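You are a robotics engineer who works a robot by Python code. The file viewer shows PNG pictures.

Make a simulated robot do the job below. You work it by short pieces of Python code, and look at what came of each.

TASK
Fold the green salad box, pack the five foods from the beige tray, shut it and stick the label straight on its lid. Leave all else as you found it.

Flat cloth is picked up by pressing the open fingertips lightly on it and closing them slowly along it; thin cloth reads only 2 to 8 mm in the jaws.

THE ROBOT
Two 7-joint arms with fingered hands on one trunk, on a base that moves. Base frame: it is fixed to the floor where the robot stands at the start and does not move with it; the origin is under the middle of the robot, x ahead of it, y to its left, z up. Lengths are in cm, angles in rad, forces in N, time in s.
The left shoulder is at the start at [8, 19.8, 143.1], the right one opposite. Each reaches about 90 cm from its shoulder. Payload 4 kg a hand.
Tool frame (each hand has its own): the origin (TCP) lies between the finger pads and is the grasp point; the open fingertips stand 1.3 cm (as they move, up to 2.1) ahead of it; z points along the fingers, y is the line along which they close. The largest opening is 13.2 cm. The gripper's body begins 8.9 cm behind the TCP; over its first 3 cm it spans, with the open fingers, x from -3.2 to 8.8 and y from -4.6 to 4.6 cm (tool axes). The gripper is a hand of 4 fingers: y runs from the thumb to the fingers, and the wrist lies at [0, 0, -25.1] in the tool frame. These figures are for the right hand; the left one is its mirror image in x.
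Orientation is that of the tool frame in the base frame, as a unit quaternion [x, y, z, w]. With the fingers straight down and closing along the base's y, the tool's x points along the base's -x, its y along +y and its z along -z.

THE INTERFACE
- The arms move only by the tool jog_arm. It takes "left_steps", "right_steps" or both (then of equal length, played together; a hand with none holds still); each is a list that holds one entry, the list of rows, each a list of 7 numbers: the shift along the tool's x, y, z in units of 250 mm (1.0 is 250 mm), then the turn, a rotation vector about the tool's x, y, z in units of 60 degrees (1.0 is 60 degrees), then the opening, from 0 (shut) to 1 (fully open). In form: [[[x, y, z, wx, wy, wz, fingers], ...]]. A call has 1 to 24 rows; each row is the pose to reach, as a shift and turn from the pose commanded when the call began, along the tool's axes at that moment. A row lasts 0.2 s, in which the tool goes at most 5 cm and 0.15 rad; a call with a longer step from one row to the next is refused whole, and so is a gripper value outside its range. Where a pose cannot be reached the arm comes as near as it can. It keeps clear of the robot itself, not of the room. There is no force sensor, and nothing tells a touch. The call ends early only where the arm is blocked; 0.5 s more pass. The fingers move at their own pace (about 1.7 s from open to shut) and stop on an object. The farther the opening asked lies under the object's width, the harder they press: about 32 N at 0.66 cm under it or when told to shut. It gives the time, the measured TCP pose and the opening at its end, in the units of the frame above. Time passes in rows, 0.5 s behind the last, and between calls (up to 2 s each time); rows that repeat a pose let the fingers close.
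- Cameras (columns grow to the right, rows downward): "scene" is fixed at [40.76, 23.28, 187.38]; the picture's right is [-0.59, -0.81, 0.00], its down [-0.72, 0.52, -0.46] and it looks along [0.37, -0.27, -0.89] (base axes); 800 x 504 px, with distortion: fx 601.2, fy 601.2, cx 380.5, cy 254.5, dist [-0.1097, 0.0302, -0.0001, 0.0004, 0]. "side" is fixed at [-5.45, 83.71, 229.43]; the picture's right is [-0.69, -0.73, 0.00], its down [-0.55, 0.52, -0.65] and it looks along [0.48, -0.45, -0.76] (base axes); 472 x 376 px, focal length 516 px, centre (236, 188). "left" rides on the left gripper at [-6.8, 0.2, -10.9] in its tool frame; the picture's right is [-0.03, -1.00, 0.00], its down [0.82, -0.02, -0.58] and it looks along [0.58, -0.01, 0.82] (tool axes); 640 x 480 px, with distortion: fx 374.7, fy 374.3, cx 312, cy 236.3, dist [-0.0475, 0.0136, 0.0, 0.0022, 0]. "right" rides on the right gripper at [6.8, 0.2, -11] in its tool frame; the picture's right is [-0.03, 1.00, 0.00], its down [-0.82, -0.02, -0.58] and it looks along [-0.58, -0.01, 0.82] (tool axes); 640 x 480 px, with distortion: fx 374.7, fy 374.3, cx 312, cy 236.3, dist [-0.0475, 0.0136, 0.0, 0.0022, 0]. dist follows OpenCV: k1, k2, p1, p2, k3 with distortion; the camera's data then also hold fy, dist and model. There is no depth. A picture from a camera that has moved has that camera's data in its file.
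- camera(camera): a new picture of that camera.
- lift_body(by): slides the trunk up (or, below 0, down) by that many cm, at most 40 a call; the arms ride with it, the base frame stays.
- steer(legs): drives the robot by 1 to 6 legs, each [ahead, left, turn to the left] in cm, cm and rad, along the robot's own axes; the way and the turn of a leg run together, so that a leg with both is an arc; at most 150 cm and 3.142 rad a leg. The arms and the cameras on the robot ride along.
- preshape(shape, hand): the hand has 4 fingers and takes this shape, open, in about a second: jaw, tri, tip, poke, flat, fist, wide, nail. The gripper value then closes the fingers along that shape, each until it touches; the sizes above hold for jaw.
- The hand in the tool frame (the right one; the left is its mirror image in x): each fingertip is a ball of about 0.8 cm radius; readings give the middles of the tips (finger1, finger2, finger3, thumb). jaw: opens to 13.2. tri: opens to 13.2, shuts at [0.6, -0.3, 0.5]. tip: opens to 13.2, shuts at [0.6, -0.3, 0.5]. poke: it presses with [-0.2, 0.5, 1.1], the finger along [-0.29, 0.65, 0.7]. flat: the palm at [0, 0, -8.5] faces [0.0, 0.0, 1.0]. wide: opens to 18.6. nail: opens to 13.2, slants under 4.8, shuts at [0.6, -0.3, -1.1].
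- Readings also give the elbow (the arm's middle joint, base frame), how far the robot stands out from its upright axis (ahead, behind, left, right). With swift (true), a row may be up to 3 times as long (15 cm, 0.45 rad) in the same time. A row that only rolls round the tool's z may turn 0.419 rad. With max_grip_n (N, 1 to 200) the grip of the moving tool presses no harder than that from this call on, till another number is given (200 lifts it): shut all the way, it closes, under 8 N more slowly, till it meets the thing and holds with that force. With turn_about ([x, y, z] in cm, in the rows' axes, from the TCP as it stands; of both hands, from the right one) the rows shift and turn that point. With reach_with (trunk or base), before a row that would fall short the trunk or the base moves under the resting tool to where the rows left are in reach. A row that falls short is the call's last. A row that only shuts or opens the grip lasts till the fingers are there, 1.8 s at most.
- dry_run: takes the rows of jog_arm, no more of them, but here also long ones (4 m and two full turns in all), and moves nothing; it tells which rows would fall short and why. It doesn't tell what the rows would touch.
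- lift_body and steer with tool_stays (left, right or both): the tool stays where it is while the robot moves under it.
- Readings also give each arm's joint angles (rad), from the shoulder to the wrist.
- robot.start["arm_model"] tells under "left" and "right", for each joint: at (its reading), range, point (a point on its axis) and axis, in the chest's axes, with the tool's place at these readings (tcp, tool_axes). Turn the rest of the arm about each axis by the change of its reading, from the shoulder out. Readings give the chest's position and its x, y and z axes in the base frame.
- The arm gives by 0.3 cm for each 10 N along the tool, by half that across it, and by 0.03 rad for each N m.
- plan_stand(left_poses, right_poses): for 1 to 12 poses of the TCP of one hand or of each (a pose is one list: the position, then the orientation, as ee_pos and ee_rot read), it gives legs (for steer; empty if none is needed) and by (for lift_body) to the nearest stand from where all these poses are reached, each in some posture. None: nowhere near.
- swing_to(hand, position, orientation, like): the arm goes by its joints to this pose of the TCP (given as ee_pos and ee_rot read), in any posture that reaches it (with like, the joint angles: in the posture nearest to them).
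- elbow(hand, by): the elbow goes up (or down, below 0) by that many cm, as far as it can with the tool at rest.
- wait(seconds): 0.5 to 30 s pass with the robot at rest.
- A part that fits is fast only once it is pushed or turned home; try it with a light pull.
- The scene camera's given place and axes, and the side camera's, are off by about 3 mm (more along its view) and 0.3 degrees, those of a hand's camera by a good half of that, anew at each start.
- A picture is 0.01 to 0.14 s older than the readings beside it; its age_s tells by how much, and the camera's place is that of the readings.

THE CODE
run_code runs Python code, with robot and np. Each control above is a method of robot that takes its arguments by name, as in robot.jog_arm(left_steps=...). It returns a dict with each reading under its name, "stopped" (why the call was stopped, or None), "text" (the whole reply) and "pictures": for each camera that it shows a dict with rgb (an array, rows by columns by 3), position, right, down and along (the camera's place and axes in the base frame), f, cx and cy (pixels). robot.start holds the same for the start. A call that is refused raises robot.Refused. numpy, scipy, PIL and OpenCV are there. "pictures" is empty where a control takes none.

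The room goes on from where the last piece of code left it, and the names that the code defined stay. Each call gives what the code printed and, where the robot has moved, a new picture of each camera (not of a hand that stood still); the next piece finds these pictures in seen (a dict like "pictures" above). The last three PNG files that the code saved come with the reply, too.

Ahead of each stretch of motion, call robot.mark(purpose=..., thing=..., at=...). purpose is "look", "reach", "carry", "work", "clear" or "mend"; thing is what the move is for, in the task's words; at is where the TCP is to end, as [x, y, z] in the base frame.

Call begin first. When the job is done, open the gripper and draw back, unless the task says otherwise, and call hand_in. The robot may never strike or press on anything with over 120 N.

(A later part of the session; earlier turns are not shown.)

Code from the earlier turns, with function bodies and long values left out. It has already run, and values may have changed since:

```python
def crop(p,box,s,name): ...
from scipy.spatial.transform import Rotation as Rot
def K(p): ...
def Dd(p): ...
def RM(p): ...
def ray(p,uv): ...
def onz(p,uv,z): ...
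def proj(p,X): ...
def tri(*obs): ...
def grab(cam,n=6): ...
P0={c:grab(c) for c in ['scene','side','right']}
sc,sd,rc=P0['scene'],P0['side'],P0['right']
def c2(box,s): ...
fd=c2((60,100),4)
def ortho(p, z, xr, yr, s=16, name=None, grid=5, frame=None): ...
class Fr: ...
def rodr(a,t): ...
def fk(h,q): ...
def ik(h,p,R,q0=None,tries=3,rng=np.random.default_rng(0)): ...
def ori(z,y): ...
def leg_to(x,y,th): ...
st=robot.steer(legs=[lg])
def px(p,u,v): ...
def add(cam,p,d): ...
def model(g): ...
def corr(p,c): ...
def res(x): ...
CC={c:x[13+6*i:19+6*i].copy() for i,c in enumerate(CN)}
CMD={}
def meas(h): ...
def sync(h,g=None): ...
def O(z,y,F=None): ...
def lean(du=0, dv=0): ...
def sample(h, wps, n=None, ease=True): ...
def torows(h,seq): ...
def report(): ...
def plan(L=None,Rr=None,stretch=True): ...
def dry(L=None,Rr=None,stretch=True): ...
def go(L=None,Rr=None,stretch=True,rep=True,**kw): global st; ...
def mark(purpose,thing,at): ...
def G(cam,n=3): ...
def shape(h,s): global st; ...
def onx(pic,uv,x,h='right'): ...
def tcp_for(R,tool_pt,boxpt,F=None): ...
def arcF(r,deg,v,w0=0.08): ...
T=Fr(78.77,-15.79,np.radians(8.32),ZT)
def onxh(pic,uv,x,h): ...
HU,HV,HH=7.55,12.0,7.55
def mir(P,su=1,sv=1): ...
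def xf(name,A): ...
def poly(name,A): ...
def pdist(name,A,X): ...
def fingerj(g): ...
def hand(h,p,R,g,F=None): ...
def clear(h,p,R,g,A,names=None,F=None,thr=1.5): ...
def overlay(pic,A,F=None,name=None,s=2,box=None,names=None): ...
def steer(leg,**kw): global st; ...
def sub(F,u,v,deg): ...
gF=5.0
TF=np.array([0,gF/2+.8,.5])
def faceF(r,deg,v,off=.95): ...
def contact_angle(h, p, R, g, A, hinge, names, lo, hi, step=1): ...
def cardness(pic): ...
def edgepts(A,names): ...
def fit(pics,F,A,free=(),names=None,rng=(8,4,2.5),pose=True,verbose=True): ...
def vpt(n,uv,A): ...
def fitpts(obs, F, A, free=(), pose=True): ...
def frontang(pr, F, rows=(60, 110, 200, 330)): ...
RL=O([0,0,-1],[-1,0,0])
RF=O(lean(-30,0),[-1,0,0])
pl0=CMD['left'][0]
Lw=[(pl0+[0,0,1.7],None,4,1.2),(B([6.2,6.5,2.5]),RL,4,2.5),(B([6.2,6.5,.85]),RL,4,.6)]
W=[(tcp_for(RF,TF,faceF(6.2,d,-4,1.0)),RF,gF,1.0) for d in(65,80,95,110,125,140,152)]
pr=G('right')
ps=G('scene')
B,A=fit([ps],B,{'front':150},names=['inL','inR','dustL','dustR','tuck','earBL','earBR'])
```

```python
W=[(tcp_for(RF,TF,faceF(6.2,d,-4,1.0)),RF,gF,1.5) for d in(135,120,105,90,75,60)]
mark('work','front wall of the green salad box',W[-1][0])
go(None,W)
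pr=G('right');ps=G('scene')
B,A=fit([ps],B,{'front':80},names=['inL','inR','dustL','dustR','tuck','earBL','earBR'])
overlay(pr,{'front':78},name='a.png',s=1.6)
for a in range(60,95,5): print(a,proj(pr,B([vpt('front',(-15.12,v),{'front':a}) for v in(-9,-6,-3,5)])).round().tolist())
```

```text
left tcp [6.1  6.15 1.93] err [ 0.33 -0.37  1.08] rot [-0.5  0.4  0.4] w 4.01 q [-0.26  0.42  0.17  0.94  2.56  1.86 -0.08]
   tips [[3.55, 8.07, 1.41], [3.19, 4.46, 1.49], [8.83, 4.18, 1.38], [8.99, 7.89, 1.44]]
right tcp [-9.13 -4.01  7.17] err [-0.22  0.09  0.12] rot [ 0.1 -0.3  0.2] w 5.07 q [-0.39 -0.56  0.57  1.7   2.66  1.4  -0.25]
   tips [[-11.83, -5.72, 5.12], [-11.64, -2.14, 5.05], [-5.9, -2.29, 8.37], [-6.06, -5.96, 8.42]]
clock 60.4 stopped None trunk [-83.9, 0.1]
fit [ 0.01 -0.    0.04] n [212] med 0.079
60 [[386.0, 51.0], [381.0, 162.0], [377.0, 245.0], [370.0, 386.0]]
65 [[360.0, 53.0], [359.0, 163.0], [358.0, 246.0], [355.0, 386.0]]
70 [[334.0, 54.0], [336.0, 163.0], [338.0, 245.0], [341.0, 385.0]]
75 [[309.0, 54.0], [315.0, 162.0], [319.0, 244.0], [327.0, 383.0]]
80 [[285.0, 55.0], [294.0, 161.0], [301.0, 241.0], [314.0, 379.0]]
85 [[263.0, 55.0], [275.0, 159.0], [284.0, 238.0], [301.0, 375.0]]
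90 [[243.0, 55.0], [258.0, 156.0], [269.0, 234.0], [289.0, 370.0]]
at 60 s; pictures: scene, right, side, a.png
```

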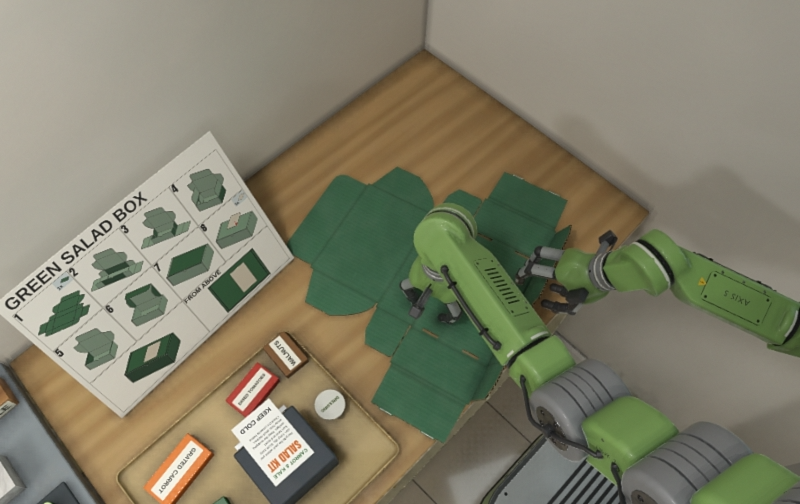

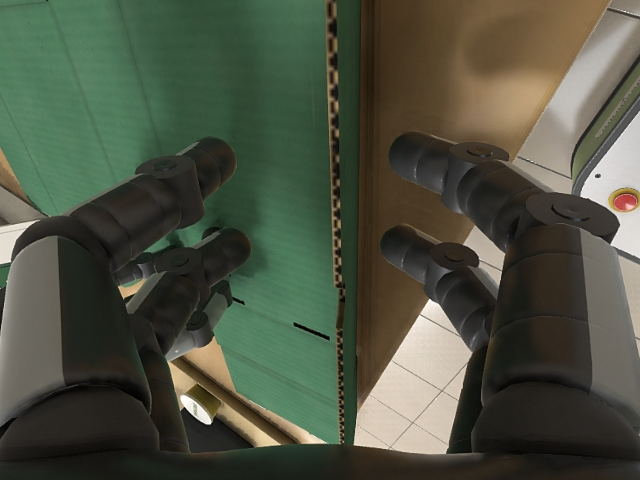

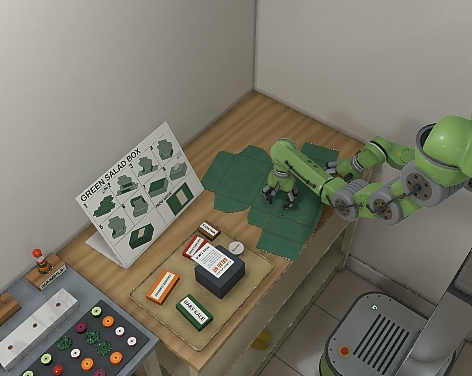

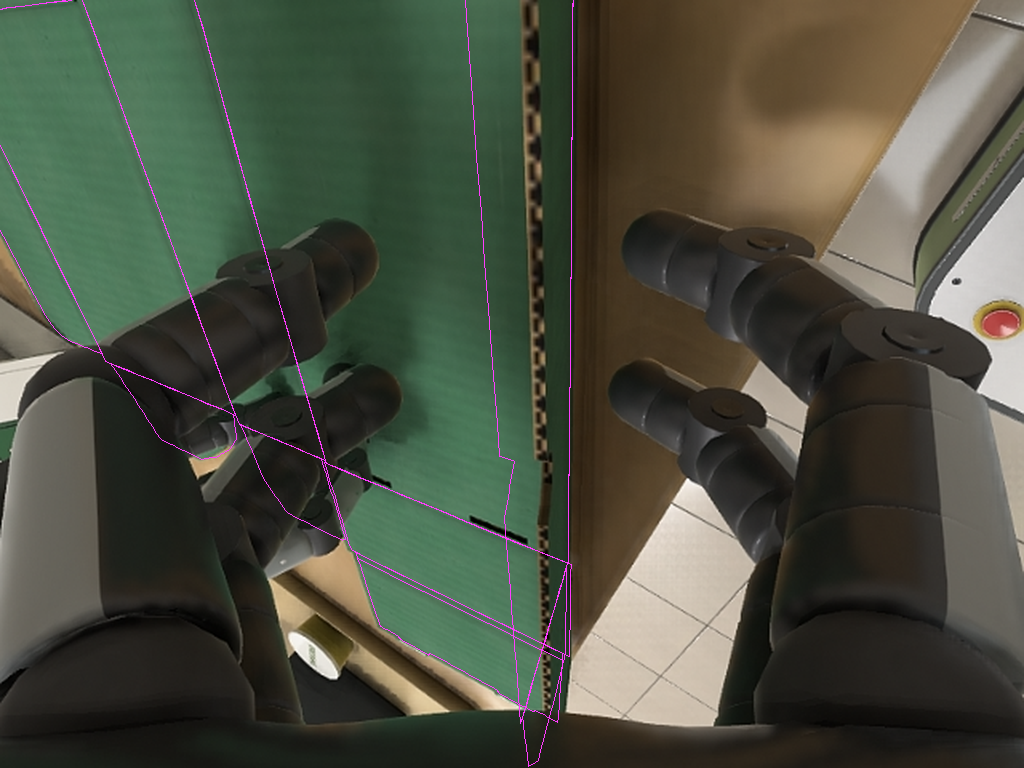

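```python
scc=corr(sc,CC['scene']);sdc=corr(sd,CC['side']);fb=c2((100,320),4)
def tt(a,b):
    X,e=tri((scc,fb(*a)),(sdc,fd(*b)));return T.inv(X).round(2),np.abs(e).max()
for n,a,b in [('lab far-left',(526,440),(526,631)),('lab far-right',(675,313),(592,570)),('lab near-right',(857,531),(697,647)),('lab near-left',(703,666),(632,712)),
 ('disp far-right',(770,343),(638,579)),('disp far-left',(536,543),(540,676)),('disp near-right',(946,552),(739,653)),
 ('cup',(919,338),(705,592)),('carrot1',(353,454),(425,677)),('carrot2',(454,535),(479,704)),('carrot3',(176,667),(346,785)),('tom1',(632,171),(540,540)),('tom2',(503,321),(490,612)),('wal1',(727,48),(585,480)),('wal2',(655,112),(549,513)),('wal3',(748,218),(608,545)),('wal4',(828,148),(645,520))]:
    print(n,*tt(a,b))
crop(P0['side'],(135,210,265,345),9,'a.png')
```

```text
lab far-left [-2.31 48.96  8.07] 0.2
lab far-right [-2.64 41.41  8.22] 0.3
lab near-right [-13.93  41.89   8.22] 0.5
lab near-left [-13.58  49.46   8.07] 0.5
disp far-right [-5.93 39.46  7.59] 0.3
disp far-left [-5.6  51.18  7.57] 0.2
disp near-right [-16.72  39.98   7.65] 1.1
cup [-8.87 34.55  2.74] 0.1
carrot1 [ 3.84 54.87  2.74] 0.2
carrot2 [-1.39 53.91  2.5 ] 1.1
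carrot3 [ 2.23 65.55  2.16] 0.0
tom1 [ 5.6  38.62  2.03] 0.8
tom2 [ 4.09 46.81  2.29] 0.1
wal1 [ 6.4  31.99  3.09] 0.3
wal2 [ 6.79 36.16  2.32] 0.4
wal3 [-0.2  36.47  3.98] 0.7
wal4 [ 0.03 31.7   2.32] 0.6
at 60 s; pictures: a.png
```

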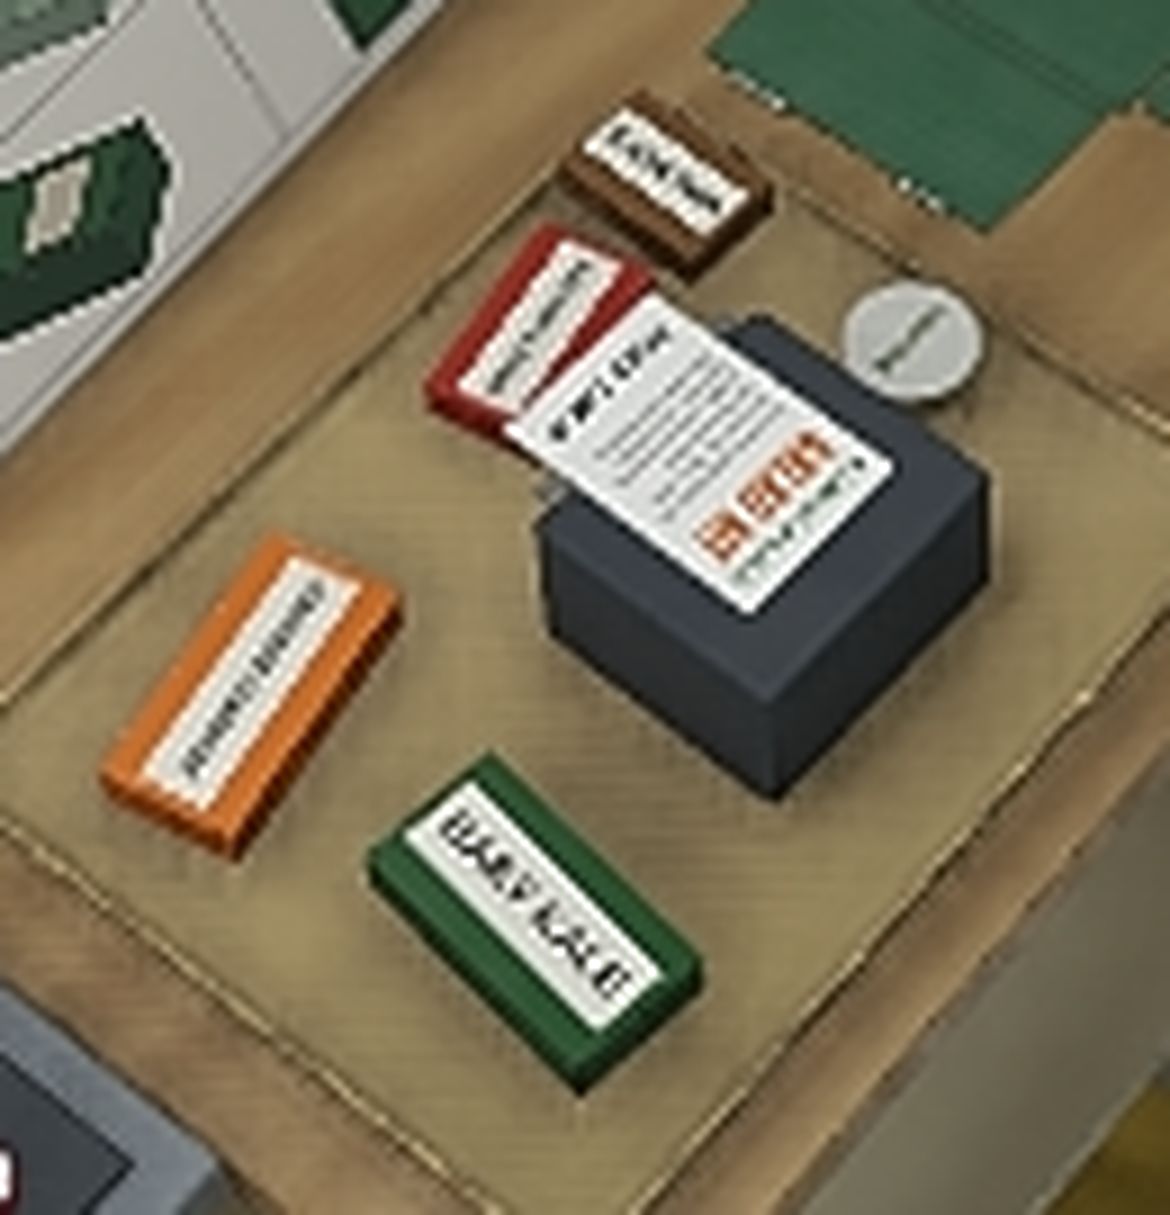

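```python
B4=sub(T,-20.4,-2.0,0)
def cageB(th,F,r=10.6,v0=11.0,elev=24,front=10,g=4.0,tilt=0,roll=None,piv=-4.8,off=1.0):
    t=np.radians(th);er=np.array([np.cos(t),0,np.sin(t)]);n=np.array([-np.sin(t),0,np.cos(t)])
    tr=np.radians(th if roll is None else roll);nr=np.array([-np.sin(tr),0,np.cos(tr)])
    a=np.array([-np.tan(np.radians(front)),1,np.tan(np.radians(elev))])
    R=O(-a,-nr,F);h0=vpt('back',(HU,0),{'tilt':tilt,'piv':piv})
    return tcp_for(R,[0,g/2+.8,.5],h0+r*er-off*n+[0,v0,0],F),R
def chest(dz=0):
    return np.array(st['chest position'])+[0,0,dz],np.array(st['chest axes']).T
def ikw(h,p,R,q0=None,dz=0,tries=1):
    c,Rc=chest(dz);return ik(h,Rc.T@(p-c),Rc.T@R,q0 if q0 is not None else st[h+'_joint angles'],tries)
q=None
for th,tilt,el,fr,ro in[(11,11,28,5,11),(25,0,28,8,25),(45,0,26,10,45),(70,0,22,12,70),(90,0,20,12,88),(110,0,20,12,100),(125,0,20,12,112),(135,0,20,12,120)]:
    p,R=cageB(th,B4,elev=el,front=fr,tilt=tilt,roll=ro)
    X,r,lab=hand('left',p,R,4,B4);e,q=ikw('left',p,R,q,dz=-8,tries=4 if q is None else 1)
    print(th,B4.inv(p).round(1),'wrist',X[-4].round(1),'minh',(X[:,2]-r).min().round(1),round(e,2),q.round(2))
    for lead in(0,15): print('    ',lead,clear('left',p,R,4,{'back':th-tilt,'tilt':tilt,'piv':-4.8,'front':70,'lid':lead*(th>40)},F=B4,thr=1))
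for nm,R,g,tp,pt in[('y-u',O(lean(-35,0),[-1,0,0],B4),0,[0,.8,.5],[-1,2,1.2]),('y-u30',O(lean(-30,0),[-1,0,0],B4),0,[0,.8,.5],[-1.5,2,1.2]),('y+v',O(lean(-30,0),[0,1,0],B4),4,[1.8,0,.5],[-2,1,1.3]),('y+v35',O(lean(-35,0),[0,1,0],B4),4,[1.8,0,.5],[-1.5,1,1.3])]:
    p=tcp_for(R,tp,pt,B4)
    for th,l in((110,12),(125,12),(135,0),(135,15)): print(nm,th,l,clear('right',p,R,g,{'back':th,'lid':l,'front':70},names=['back','lid','front','tuck'],F=B4,thr=1))
```

```text
11 [17.4 10.1  6.1] wrist [15.4 32.2 17.9] minh 1.8 0.0 [ 0.18  0.61 -0.04  0.88  1.71 -1.94  1.83]
     0 {'back': (0.74, 'F3.0'), 'lid': (0.1, 'F3.0'), 'earBL': (0.7, 'F1.0'), 'dustL': (-0.74, 'F0.8')}
     15 {'back': (0.74, 'F3.0'), 'lid': (0.1, 'F3.0'), 'earBL': (0.7, 'F1.0'), 'dustL': (-0.74, 'F0.8')}
25 [16.4 10.1  6.1] wrist [13.3 32.1 17.8] minh 1.7 0.0 [ 0.18  0.51 -0.02  1.02  1.7  -1.92  1.62]
     0 {'back': (0.75, 'F3.0'), 'lid': (0.1, 'F3.0'), 'earBL': (0.94, 'F2.8'), 'dustL': (-0.81, 'F0.8')}
     15 {'back': (0.75, 'F3.0'), 'lid': (0.1, 'F3.0'), 'earBL': (0.94, 'F2.8'), 'dustL': (-0.81, 'F0.8')}
45 [13.7 10.3  8.7] wrist [ 9.8 32.6 19.6] minh 4.7 0.0 [ 0.21  0.35  0.03  1.25  1.78 -1.99  1.4 ]
     0 {'back': (0.77, 'F3.0'), 'lid': (0.1, 'F3.0'), 'earBL': (0.94, 'F3.0'), 'dustL': (-1.15, 'F0.8')}
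     15 {'back': (0.77, 'F3.0'), 'lid': (0.44, 'F3.0'), 'earBL': (0.94, 'F3.0'), 'dustL': (-0.59, 'F0.4')}
70 [ 9.4 10.6 10.6] wrist [ 4.6 33.5 19.8] minh 7.3 0.0 [ 0.25  0.18  0.05  1.47  1.88 -2.04  1.06]
     0 {'back': (0.8, 'F3.0'), 'lid': (0.1, 'F3.0'), 'earBL': (0.95, 'F3.0'), 'dustL': (-1.1, 'F0.6')}
     15 {'back': (0.8, 'F3.0'), 'lid': (0.49, 'F3.0'), 'earBL': (0.95, 'F3.0'), 'dustL': (0.17, 'F0.4')}
90 [ 5.7 10.9 10.8] wrist [ 0.8 34.  19.2] minh 8.0 0.0 [ 0.29  0.08  0.05  1.59  1.95 -2.09  0.79]
     0 {'back': (0.79, 'F3.0'), 'lid': (0.16, 'F3.0'), 'earBL': (0.93, 'F3.0'), 'dustL': (-0.68, 'F0.4')}
     15 {'back': (0.79, 'F3.0'), 'lid': (0.47, 'F3.0'), 'earBL': (0.93, 'F3.0'), 'dustL': (0.37, 'F3.0')}
110 [ 2.1 11.1 10. ] wrist [-2.9 34.2 18.4] minh 6.7 0.0 [ 0.33 -0.02  0.04  1.69  1.98 -2.14  0.6 ]
     0 {'back': (0.72, 'F3.0'), 'lid': (0.0, 'F3.0'), 'earBL': (0.86, 'F3.0'), 'dustL': (-0.19, 'F3.0')}
     15 {'back': (0.72, 'F3.0'), 'lid': (0.3, 'F3.0'), 'earBL': (0.86, 'F3.0'), 'dustL': (0.16, 'F3.0')}
125 [-0.4 11.3  8.4] wrist [-5.3 34.4 16.8] minh 4.7 0.0 [ 0.36 -0.08  0.02  1.73  1.99 -2.16  0.37]
     0 {'back': (0.71, 'F3.0'), 'lid': (-0.04, 'F3.0'), 'earBL': (0.85, 'F3.0'), 'dustL': (-0.27, 'F3.0')}
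     15 {'back': (0.71, 'F3.0'), 'lid': (0.25, 'F3.0'), 'earBL': (0.85, 'F3.0'), 'dustL': (0.09, 'F3.0')}
135 [-1.8 11.5  7.1] wrist [-6.7 34.6 15.5] minh 3.0 0.0 [ 0.38 -0.1  -0.01  1.73  1.99 -2.17  0.19]
     0 {'back': (0.7, 'F3.0'), 'lid': (-0.07, 'F3.0'), 'earBL': (0.85, 'F3.0'), 'dustL': (-0.33, 'F3.0')}
     15 {'back': (0.7, 'F3.0'), 'lid': (0.21, 'F3.0'), 'earBL': (0.85, 'F3.0'), 'dustL': (0.04, 'F3.0')}
y-u 110 12 {'front': (0.2, 'palm')}
y-u 125 12 {'lid': (-1.81, 'wrist'), 'front': (0.2, 'palm'), 'tuck': (-3.27, 'wrist')}
y-u 135 0 {'back': (0.54, 'T1.8'), 'lid': (-2.6, 'wrist'), 'front': (0.2, 'palm'), 'tuck': (-3.73, 'wrist')}
y-u 135 15 {'back': (0.54, 'T1.8'), 'lid': (-1.83, 'wrist'), 'front': (0.2, 'palm'), 'tuck': (-1.87, 'wrist')}
y-u30 110 12 {'front': (0.86, 'F0.2')}
y-u30 125 12 {'lid': (-2.8, 'wrist'), 'front': (0.86, 'F0.2'), 'tuck': (-3.88, 'wrist')}
y-u30 135 0 {'back': (0.7, 'T1.6'), 'lid': (-3.53, 'wrist'), 'front': (0.86, 'F0.2'), 'tuck': (-4.1, 'wrist')}
y-u30 135 15 {'back': (0.7, 'T1.6'), 'lid': (-1.26, 'palm'), 'front': (0.86, 'F0.2'), 'tuck': (-0.87, 'wrist')}
y+v 110 12 {'tuck': (0.71, 'wrist')}
y+v 125 12 {'lid': (-3.25, 'wrist'), 'tuck': (-4.07, 'wrist')}
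y+v 135 0 {'lid': (-3.62, 'wrist'), 'tuck': (-4.2, 'wrist')}
y+v 135 15 {'lid': (-0.97, 'F1.0'), 'tuck': (-1.25, 'cam')}
y+v35 110 12 {}
y+v35 125 12 {'lid': (-2.38, 'wrist'), 'tuck': (-3.88, 'wrist')}
y+v35 135 0 {'back': (0.84, 'F2.2'), 'lid': (-3.1, 'wrist'), 'tuck': (-4.17, 'wrist')}
y+v35 135 15 {'back': (0.84, 'F2.2'), 'lid': (-1.09, 'wrist'), 'tuck': (-1.12, 'wrist')}
at 60 s; pictures: none, as the robot has not moved
```

```python
def rollO(z,deg,F):
    R=O(z,[0,1,0],F);return R@rodr([0,0,1],np.radians(deg))
def place_low(h,R,g,pt,F):
    tips=np.array([[sx*1.8,sy*(g/2+.8),.5] for sx in(1,-1) for sy in(1,-1)]);zz=(tips@R.T)[:,2];m=zz<zz.min()+.15
    return tcp_for(R,tips[m].mean(0),pt,F),int(m.sum())
XL=[hand('left',*cageB(th,B4,elev=20,front=12,roll=ro),4,B4) for th,ro in((110,100),(135,120))]
res_=[]
for du in(-25,-32,-38,-44):
  for dv in(0,-15,-28,-40):
    for ro in range(-180,180,30):
        R=rollO(lean(du,dv),ro,B4);p,nt=place_low('right',R,0,[-1,3,1.25],B4)
        c=min([min([v[0] for v in clear('right',p,R,0,{'back':th,'lid':l,'front':70},names=['back','lid','tuck','dustR','earBR'],F=B4,thr=9).values()]+[9]) for th,l in((125,10),(135,0))])
        cf=min([v[0] for v in clear('right',p,R,0,{'front':70},names=['front','earFR'],F=B4,thr=9).values()]+[9])
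        X,r,lab=hand('right',p,R,0,B4);ch=min((np.linalg.norm(X[:,None]-x[0][None],axis=2)-r[:,None]-x[1][None]).min() for x in XL)
        low=min(X[i,2]-r[i] for i in range(len(r)) if lab[i][1:] not in('3.0','2.8'))
        res_.append((round(min(c+1,cf+.5,ch,low),2),du,dv,ro,nt,c,cf,round(ch,1),round(low,1)))
for r_ in sorted(res_,reverse=True)[:14]: print([float(v) for v in r_])
```

```text
[-0.66, -44.0, 0.0, 90.0, 2.0, -0.99, -1.16, 2.3, 0.2]
[-0.66, -44.0, 0.0, -90.0, 2.0, -0.99, -1.16, 3.5, 0.2]
[-0.68, -44.0, -28.0, 90.0, 1.0, -1.56, -1.18, 3.6, 0.1]
[-0.68, -44.0, -28.0, -90.0, 1.0, -1.56, -1.18, 3.6, 0.1]
[-0.71, -44.0, 0.0, 120.0, 1.0, -1.68, -1.21, 1.4, 0.4]
[-0.71, -44.0, 0.0, 60.0, 1.0, -1.6, -1.21, 3.4, 0.4]
[-0.71, -44.0, 0.0, -60.0, 1.0, -1.6, -1.21, 1.4, 0.4]
[-0.71, -44.0, 0.0, -120.0, 1.0, -1.6, -1.21, 3.4, 0.4]
[-0.74, -44.0, 0.0, 0.0, 2.0, -1.74, 0.93, 2.0, 0.8]
[-0.74, -44.0, 0.0, -180.0, 2.0, -1.74, 0.93, 2.0, 0.8]
[-0.76, -44.0, -15.0, 120.0, 1.0, -1.76, -1.22, 2.4, 0.5]
[-0.76, -44.0, -15.0, 90.0, 1.0, -1.07, -1.26, 2.9, 0.2]
[-0.76, -44.0, -15.0, -60.0, 1.0, -1.76, -1.22, 2.4, 0.5]
[-0.76, -44.0, -15.0, -90.0, 1.0, -1.07, -1.26, 2.9, 0.2]
at 60 s; pictures: none, as the robot has not moved
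```

```python
B4=sub(T,-20.9,-2.0,0);PIV=-25.2+20.9
def track(h,wps,dz=0,q0=None,every=3,start=None):
    old=list(CMD[h])
    if start is not None: CMD[h]=list(start)
    seq=sample(h,wps);CMD[h]=old;q=np.array(q0 if q0 is not None else st[h+'_joint angles']);worst=0
    for i,(p,R,g) in enumerate(seq):
        if i%every and i<len(seq)-1: continue
        e,q=ikw(h,p,R,q,dz);worst=max(worst,e)
    return round(float(worst),2),q.round(2)
pS,RS=cageB(11,B4,elev=27,front=8,tilt=11,piv=PIV,g=5)
pPre=pS+B4.d([-1,8.5,0.8])
Lw=[(CMD['left'][0]+[0,0,6],None,5),(pPre+[0,0,6],RS,5),(pPre,RS,5)]
print(track('left',Lw,dz=-8));dry(Lw)
for s in ([.2,.6,0,.9,2.6,1.9,0],[.2,.6,0,.9,-2.6,1.9,0],[.2,.6,0,.9,1.2,1.9,0],[.2,.6,0,.9,1.7,-1.9,1.8]):
    e,q=ikw('left',pPre,RS,s,-8);print(round(e,2),q.round(2))
```

```text
(8.54, array([ 0.31,  0.72, -0.21,  1.21,  2.83,  2.72, -2.97]))
19 rows: left hand would fall short: row 8, 9, 10, 11, 12, 13, 14, 15, 16, 17, 18, 19 (row 8: joint 5 at its end (1 is at the shoulder); short by 0.6 cm and 0.105 rad; the last pose is in reach with the trunk moved by -10.0 cm; with reach_with the robot looks for a place from which the rows are in reach)
left fingertips at the last pose, as now bent (base frame): [[73.9, 1.0, 89.1], [70.5, 0.4, 88.2], [70.0, -2.3, 93.1], [73.6, -1.6, 93.8]]
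8.54 [ 0.31  0.72 -0.21  1.21  2.83  2.72 -2.97]
0.0 [ 0.35  0.58 -0.05  0.95 -2.79  2.13 -2.68]
8.54 [ 0.31  0.72 -0.21  1.21  2.83  2.72 -2.97]
0.0 [ 0.35  0.55  0.02  0.91  1.81 -2.12  1.92]
at 60 s; pictures: scene, side
```

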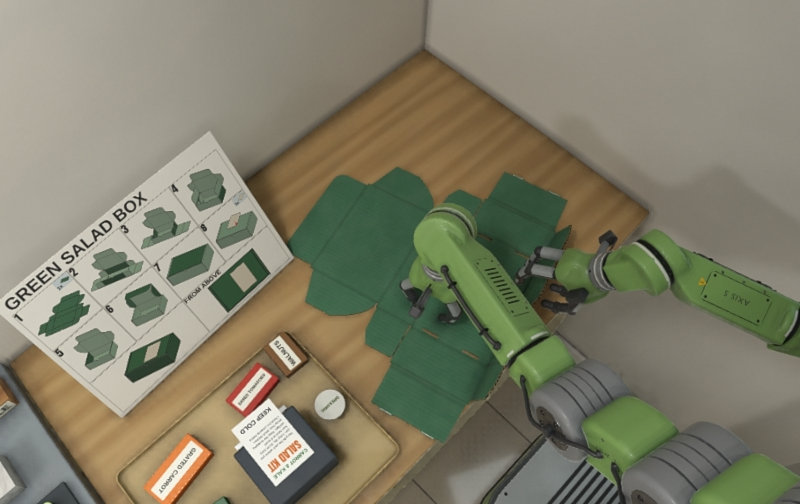

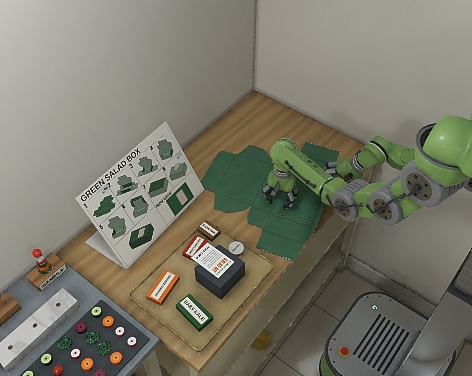

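```python
def swingpath(h,q0,q1,dz=0,n=9):
    c,Rc=chest(dz)
    for s in np.linspace(0,1,n):
        p,R,pts=fk(h,q0*(1-s)+q1*s);print(round(s,2),'tcp',T.inv(c+Rc@p).round(0),'wrist',T.inv(c+Rc@pts[5]).round(0),'elbow',T.inv(c+Rc@pts[3]).round(0))
pU=T([-14,17,16]);RU=O(lean(-15,0),[-1,0,0],T)
e0,q0=ikw('left',pU,RU,None,-8);pHi=pPre+[0,0,9]
e1,q1=ikw('left',pHi,RS,[.35,.55,0,.9,1.8,-2.1,1.9],-8);print(e0,q0,e1,q1)
swingpath('left',q0,q1,-8)
e,q=ikw('left',T([-20,10,8]),O([0,0,-1],[0,-1,0],T),[0,0,.3,1.2,.6,-2,0],-8);print(e,q)
e,q=ikw('left',T([-20,10,8]),O([0,0,-1],[0,1,0],T),[0,0,.3,1.2,.6,-2,0],-8);print(e,q)
e,q=ikw('left',T([-20,10,8]),O([0,0,-1],[-1,0,0],T),[0,0,.3,1.2,.6,-2,0],-8);print(e,q)
```

```text
0.0005779617890440656 [-0.117 -0.305  1.029  1.482  2.093  2.539 -0.909] 2.467953183679439e-05 [ 0.351  0.441  0.228  1.099  2.    -2.334  2.309]
0.0 tcp [-14.  17.  16.] wrist [-21.  17.  40.] elbow [-47.  20.  25.]
0.12 tcp [-5. 29. 19.] wrist [-18.  19.  38.] elbow [-45.  21.  25.]
0.25 tcp [ 2. 36. 27.] wrist [-16.  21.  36.] elbow [-44.  21.  24.]
0.38 tcp [ 8. 36. 36.] wrist [-14.  24.  35.] elbow [-43.  22.  24.]
0.5 tcp [11. 31. 42.] wrist [-12.  26.  33.] elbow [-41.  23.  24.]
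0.62 tcp [11. 23. 43.] wrist [-10.  29.  31.] elbow [-40.  24.  24.]
0.75 tcp [ 8. 15. 37.] wrist [-9. 32. 30.] elbow [-39.  25.  24.]
0.88 tcp [ 2. 13. 28.] wrist [-8. 35. 29.] elbow [-37.  27.  25.]
1.0 tcp [-5. 16. 16.] wrist [-8. 39. 28.] elbow [-36.  28.  25.]
4.2928535121845544e-05 [-0.302 -0.3    0.951  1.336  1.095 -2.636 -0.169]
9.966620543402169e-05 [-0.302 -0.521  1.417  0.926  0.841 -2.3    2.719]
4.318627871476677e-05 [-0.302 -0.178  0.717  1.513  1.269 -2.832 -1.566]
at 60 s; pictures: none, as the robot has not moved
```

```python
A={'front':70}
def pinchF(F,ang=70,r=3.0,v=-4,tilt=0):
    a=np.radians(ang);R0=ori([np.cos(a),0,-np.sin(a)],[-1,0,0]);p0=np.array([-HU-r*np.cos(a),v,r*np.sin(a)])
    Rb,tb=xf('base',{'tilt':tilt,'piv':PIV});return F(Rb@p0+tb),F.R@Rb@R0
pP,RP=pinchF(B)
mark('reach','front wall of the green salad box',pP)
go([(CMD['left'][0]+[0,0,.7],None,None)],[(pinchF(B,r=5.5)[0],RP,4.5,1.5),(pP,RP,2.5,1.2)],rep=False)
go(None,[(None,None,0,-1),(None,None,0,-1)],max_grip_n=25)
p4,R4=pinchF(B4)
mark('carry','green salad box',p4)
pl0=CMD['left'][0]
Lw=[(pl0+[0,0,4],None,None,2),(pU,RU,5)]
Rw=[(pP,RP,0,-2),(p4,R4,0,1.0)]
dry(Lw,Rw)
go(Lw,Rw)
ps=G('scene');B,_=fit([ps],B4,A,names=['inL','inR','dustL','dustR','tuck','earBL','earBR'],rng=(14,8,4,2.5))
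overlay(ps,A,name='b.png',s=3,box=(300,170,680,504))
```

```text
left tcp [5.97 6.47 1.88] err [ 0.2  -0.04  0.33] rot [-0.2  0.3  0.4] w 4.02 q [-0.26  0.39  0.18  0.97  2.55  1.88 -0.09]
   tips [[3.17, 8.41, 1.42], [3.11, 4.81, 1.41], [8.69, 4.57, 1.37], [8.86, 8.22, 1.4]]
right tcp [-8.85 -3.84  2.74] err [-0.28  0.16 -0.18] rot [-0.1  0.1 -0.1] w 0.0 q [-0.36 -0.43  0.57  1.51  2.66  1.55 -0.38]
   tips [[-9.25, -5.66, 2.11], [-9.27, -2.01, 2.03], [-8.07, -2.08, 2.49], [-8.18, -5.72, 2.58]]
clock 64.5 stopped None trunk [-83.9, 0.1]
13 rows: every row is in reach
left fingertips at the last pose, as now bent (base frame): [[59.6, 0.4, 98.7], [60.1, -3.2, 98.7], [65.4, -2.4, 100.2], [64.9, 1.3, 100.2]]
right fingertips at the last pose, as now bent (base frame): [[50.1, -27.7, 86.1], [49.6, -24.2, 86.1], [50.7, -24.0, 86.7], [51.2, -27.7, 86.6]]
left tcp [ 2.97 16.52 15.98] err [ 0.14  0.16 -0.02] rot [-0.2  0.3  0.3] w 4.94 q [-0.11 -0.2   0.65  1.62  2.29  2.28 -0.71]
   tips [[0.58, 19.01, 14.68], [-0.45, 15.57, 14.66], [5.75, 13.86, 16.31], [6.65, 17.44, 16.36]]
right tcp [-18.67  -1.44   2.98] err [-0.37  0.14  0.06] rot [-0.4 -0.1  0.3] w 0.0 q [-0.62 -0.68  0.55  1.75  2.46  1.58  0.16]
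   tips [[-19.54, -3.09, 2.36], [-18.6, 0.43, 2.26], [-17.48, 0.11, 2.77], [-18.52, -3.43, 2.84]]
clock 67.5 stopped None trunk [-83.9, 0.1]
fit [-0.22  0.07  0.37] n [203] med 0.052
at 68 s; pictures: scene, right, left, side, b.png
```

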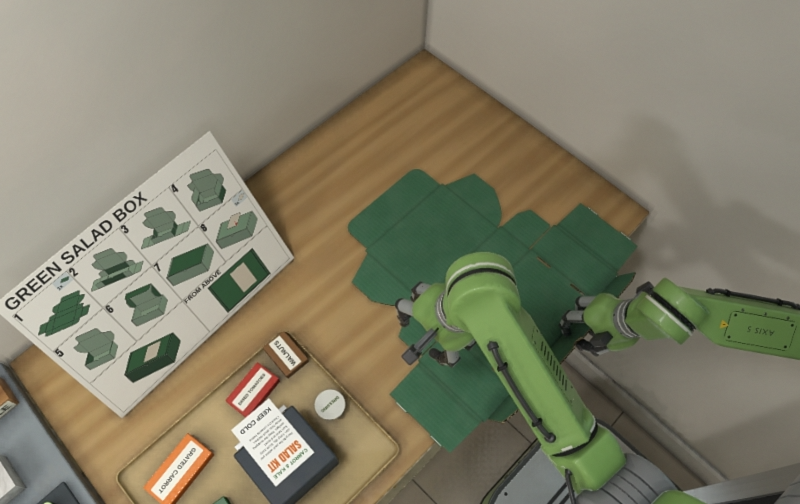

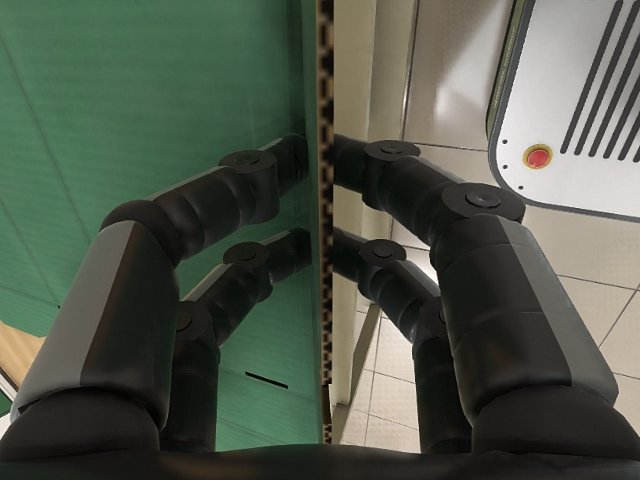

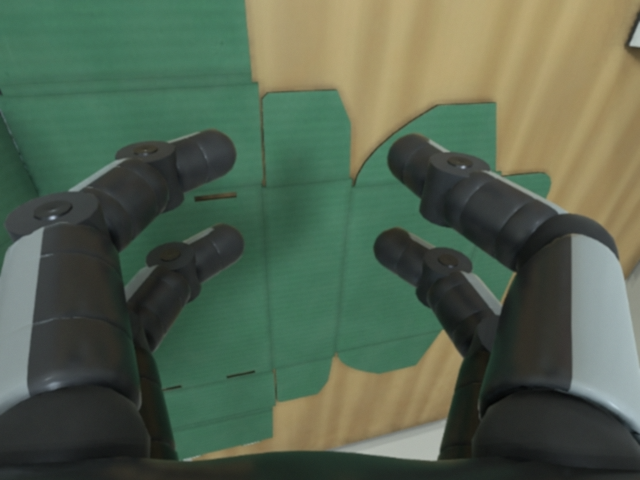

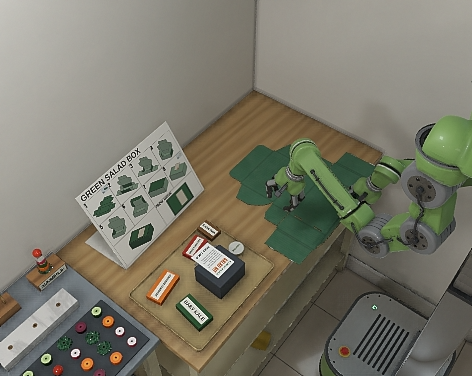

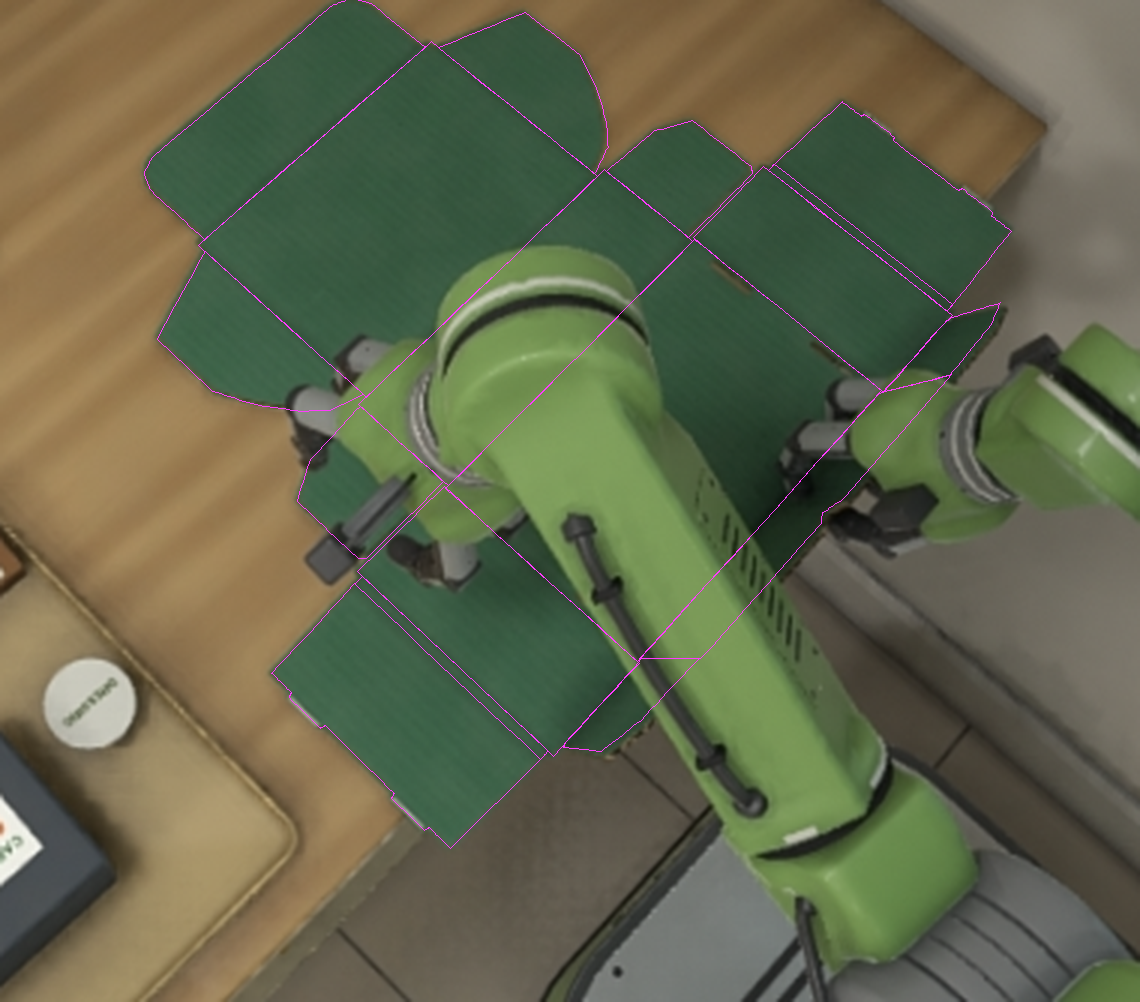

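```python
print(ikw('right',*CMD['right'][:2],None,-8))
PIV=float(B.inv(T([-25.2,0,0]))[0]);print(PIV)
pS,RS=cageB(12,B,elev=27,front=8,tilt=12,piv=PIV,g=5)
pPre=pS+B.d([-1,8.7,0.6]);pHi=pPre+[0,0,7]
def quat(R): return [float(v) for v in Rot.from_matrix(R).as_quat()]
mark('reach','back wall of the green salad box',pHi)
st=robot.lift_body(by=-8,tool_stays='both');report()
st=robot.swing_to(hand='left',position=[float(v) for v in pHi],orientation=quat(RS),like=[float(v) for v in q1]);CMD['left']=[pHi,RS,5];report()
pT,RT=pinchF(B4,tilt=12)
mark('work','green salad box',pT)
go([(pPre,RS,5,1.6)],[(pT-[0,0,.1],RT,0,-4)])
ps=G('scene');pl=G('left')
A={'front':70,'tilt':11,'piv':PIV}
overlay(pl,A,name='a.png',s=1.6);overlay(ps,A,name='b.png',s=3,box=(300,150,680,504))
```

```text
(np.float64(1.8673749928221412e-05), array([-0.6  , -0.775,  0.737,  1.869,  2.356,  1.865, -0.021]))
-4.063789675053251
left tcp [ 7.38 19.08 15.94] err [ 0.13  0.2  -0.06] rot [-0.1  0.4  0.4] w 4.94 q [-0.12 -0.18  0.74  1.65  2.05  2.59 -0.94]
   tips [[4.37, 20.89, 14.62], [4.34, 17.26, 14.62], [10.78, 17.26, 16.25], [10.69, 20.95, 16.31]]
right tcp [-8.6  -3.8   2.87] err [-0.22  0.21 -0.05] rot [-0.4 -0.1  0.3] w 0.0 q [-0.62 -0.69  0.56  1.92  2.37  1.82  0.02]
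   tips [[-9.0, -5.63, 2.25], [-9.02, -1.98, 2.15], [-7.86, -2.0, 2.66], [-7.93, -5.69, 2.72]]
clock 70.6 stopped None trunk [-78.2, 5.8]
left tcp [16.11 18.71 14.44] err [-0.12  0.1   0.01] rot [ 0.2  0.  -0. ] w 4.97 q [ 0.36  0.37  0.33  0.96  1.92 -2.26  2.13]
   tips [[18.5, 19.83, 11.76], [14.95, 19.74, 10.99], [13.83, 16.58, 16.72], [17.43, 16.8, 17.47]]
right tcp [-8.63 -3.77  2.87] err [-0.25  0.24 -0.05] rot [-0.4 -0.1  0.3] w 0.0 q [-0.62 -0.71  0.59  1.92  2.36  1.83  0.02]
   tips [[-9.02, -5.59, 2.25], [-9.05, -1.94, 2.15], [-7.88, -1.96, 2.66], [-7.9, -5.63, 2.67]]
clock 77.1 stopped None trunk [-78.2, 5.8]
STOPPED clock: 78.7
left_ee_pos: [71.3, 0.32, 92.01]
left_ee_rot: [-0.024, 0.851, -0.507, 0.137]
left_gripper_width: 4.97
left_shape: jaw
left_fingertips: [[-1.81, 3.25, 0.52], [1.82, 3.28, 0.51], [1.83, -3.36, 0.56], [-1.86, -3.3, 0.47]]
left_joint angles: [0.36, 0.461, 0.18, 0.817, 1.798, -2.105, 1.859]
left_elbow: [38.75, 7.05, 110.73]
right_ee_pos: [49.66, -25.71, 86.09]
right_ee_rot: [0.73, -0.629, 0.18, -0.201]
right_gripper_width: 0.0
right_shape: jaw
right_fingertips: [[1.82, 0.59, 0.46], [-1.83, 0.64, 0.52], [-1.71, -0.7, 0.37], [1.74, -0.58, 0.42]]
right_joint angles: [-0.787, -0.77, 0.464, 1.988, 2.293, 1.545, 0.36]
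right_elbow: [18.18, -52.37, 107.54]
left joints allow a turn about the tool's z of: [4.887, -1.222]
right joints allow a turn about the tool's z of: [2.618, -3.491]
trunk travel left (down, up): [-77.8, 6.2]
robot x, y, heading: [15.23, -23.3, 0.138]
stands out: [66.5, 27.5, 42.9, 36.1]
chest position: [15.52, -22.73, 136.81]
chest axes: [[0.9902, 0.1398, -0.0023], [-0.1398, 0.9902, -0.0038], [0.0017, 0.0041, 1.0]]
stopped in row 5 (right hand): the arm was blocked; the commanded pose is now the measured one
left tcp [16.19 18.85  8.14] err [-0.04  0.25  0.71] rot [-0.1 -0.1  0. ] w 4.97 q [ 0.36  0.46  0.18  0.82  1.8  -2.1   1.86]
   tips [[18.57, 19.96, 5.46], [15.03, 19.86, 4.68], [13.9, 16.73, 10.43], [17.5, 16.96, 11.18]]
right tcp [-9.14 -3.61  2.22] err [-0.25  0.4   0.4 ] rot [-0.6  0.7  0. ] w 0.0 q [-0.79 -0.77  0.46  1.99  2.29  1.54  0.36]
   tips [[-9.42, -5.44, 1.54], [-9.41, -1.79, 1.43], [-8.34, -1.91, 2.25], [-8.44, -5.36, 2.18]]
clock 78.7 stopped stopped in row 5 (right hand): the arm was blocked; the commanded pose is now the measured one trunk [-77.8, 6.2]
at 79 s; pictures: scene, right, left, side, a.png, b.png
```

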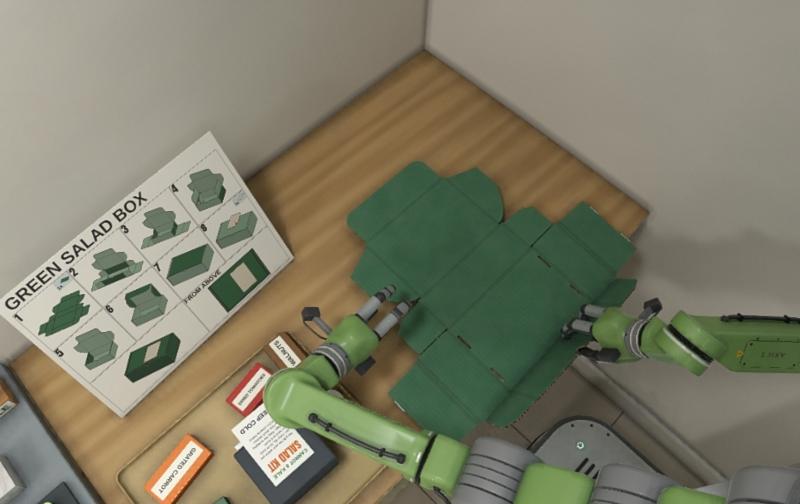

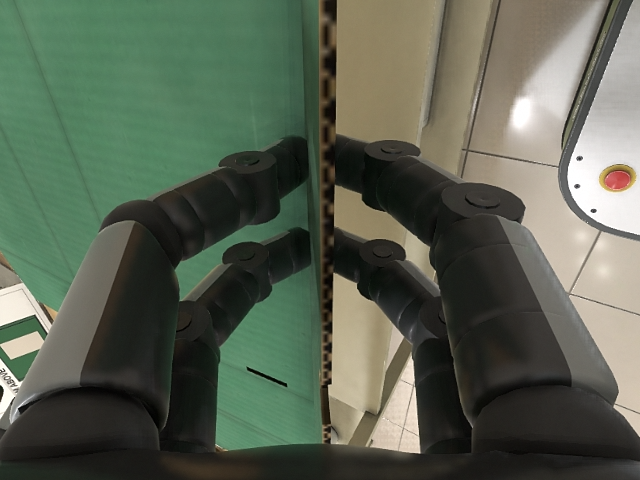

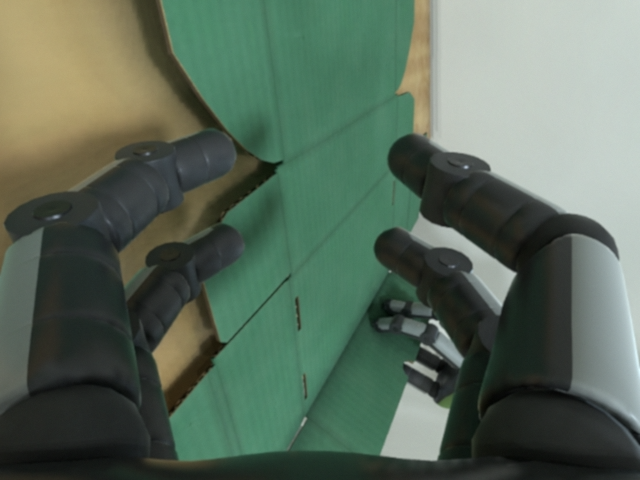

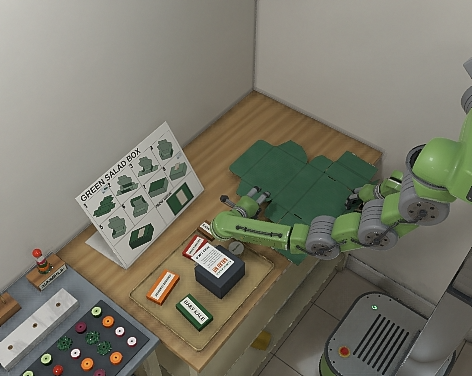

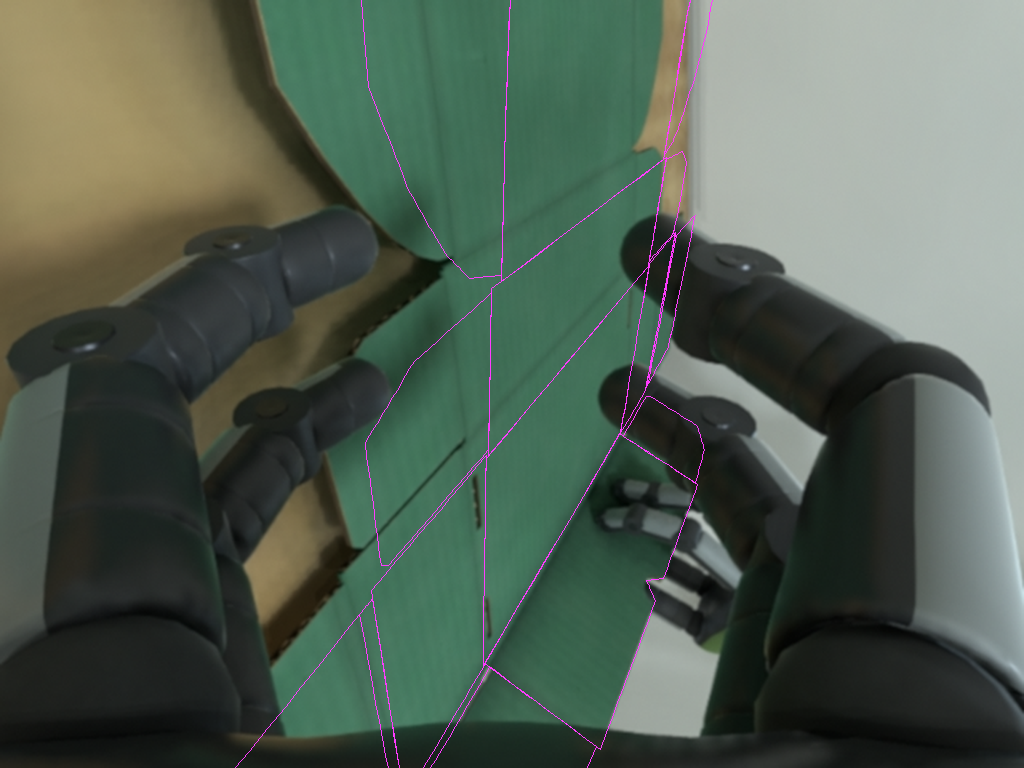

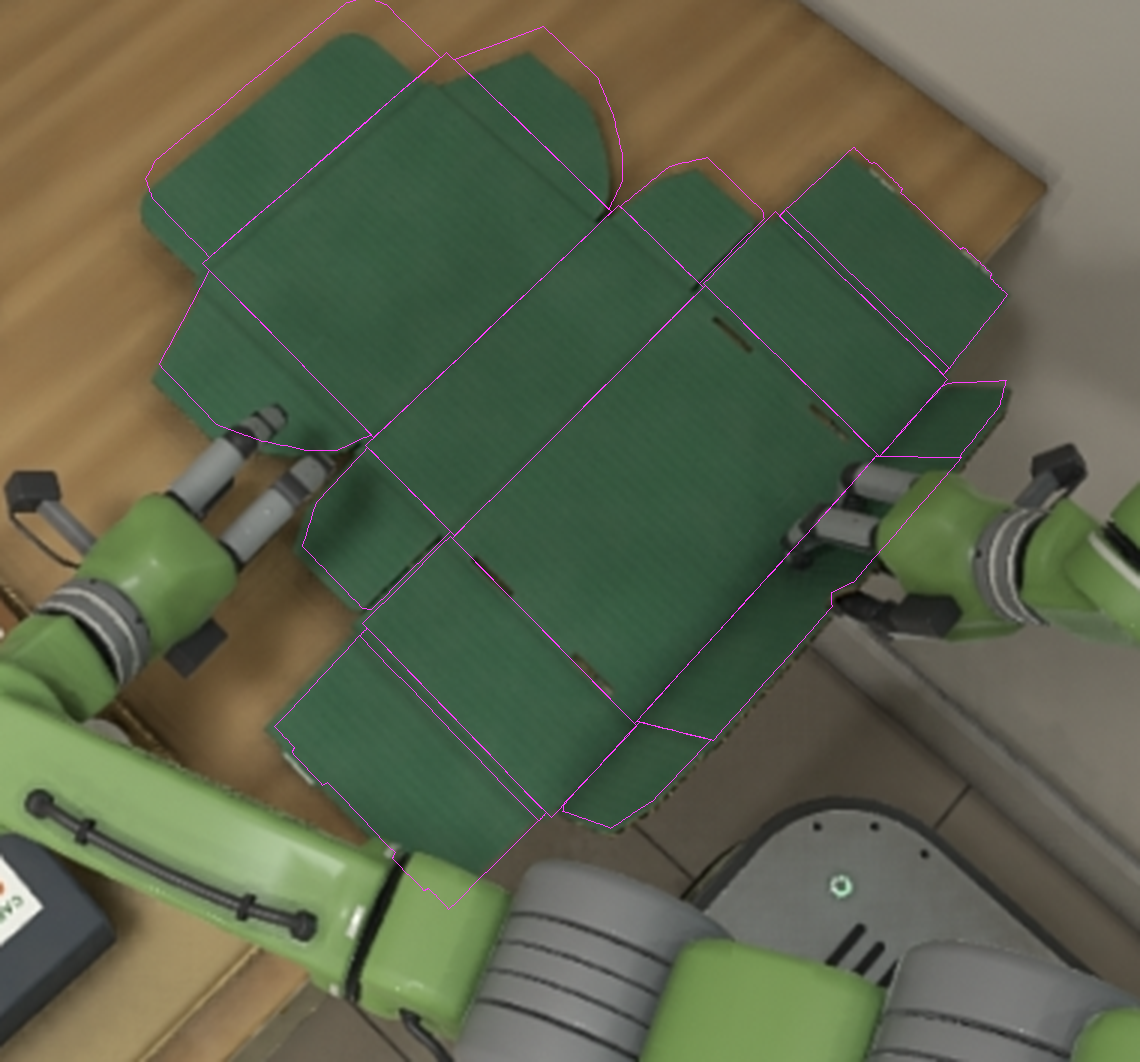

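```python
sync('left',5);sync('right',0)
A={'front':70,'tilt':9,'piv':PIV,'back':-5,'lid':-2}
Bt,At=fit([ps,pl],B,A,free=['tilt','back','lid'],names=['inL','inR','dustL','dustR','tuck','earBL','earBR'],rng=(10,6,4,2.5))
print(At,[vpt('dustL',q,At).round(1) for q in((15.3,11.1),(19.5,16.3),(27,17.55))],vpt('tuck',(36.8,0),At))
c,Rc=chest();print(T.inv(fk('right',st['right_joint angles'])[2]@Rc.T+c).round(1))
overlay(pl,At,F=Bt,name='a.png',s=1.6)
pd=G('side');crop(pd,(300,60,472,300),5,'b.png')
```

```text
fit [ 0.09  0.27 -0.4   6.02 -2.98  0.85] n [188, 39] med 0.042
{'front': 70, 'tilt': 6.0, 'piv': -4.063789675053251, 'back': -3.0, 'lid': 0.8} [array([15.2, 11.1,  1.7]), array([19.4, 16.3,  2. ]), array([26.9, 17.6,  2.5])] [36.668  0.     3.147]
[[-55.8 -17.4  63. ]
 [-55.8 -17.5  53. ]
 [-64.1 -25.8  41. ]
 [-65.3 -27.   23.9]
 [-58.2 -19.9  21.4]
 [-43.5  -5.3  23.6]
 [-39.9  -5.4  17.6]]
at 79 s; pictures: a.png, b.png
```

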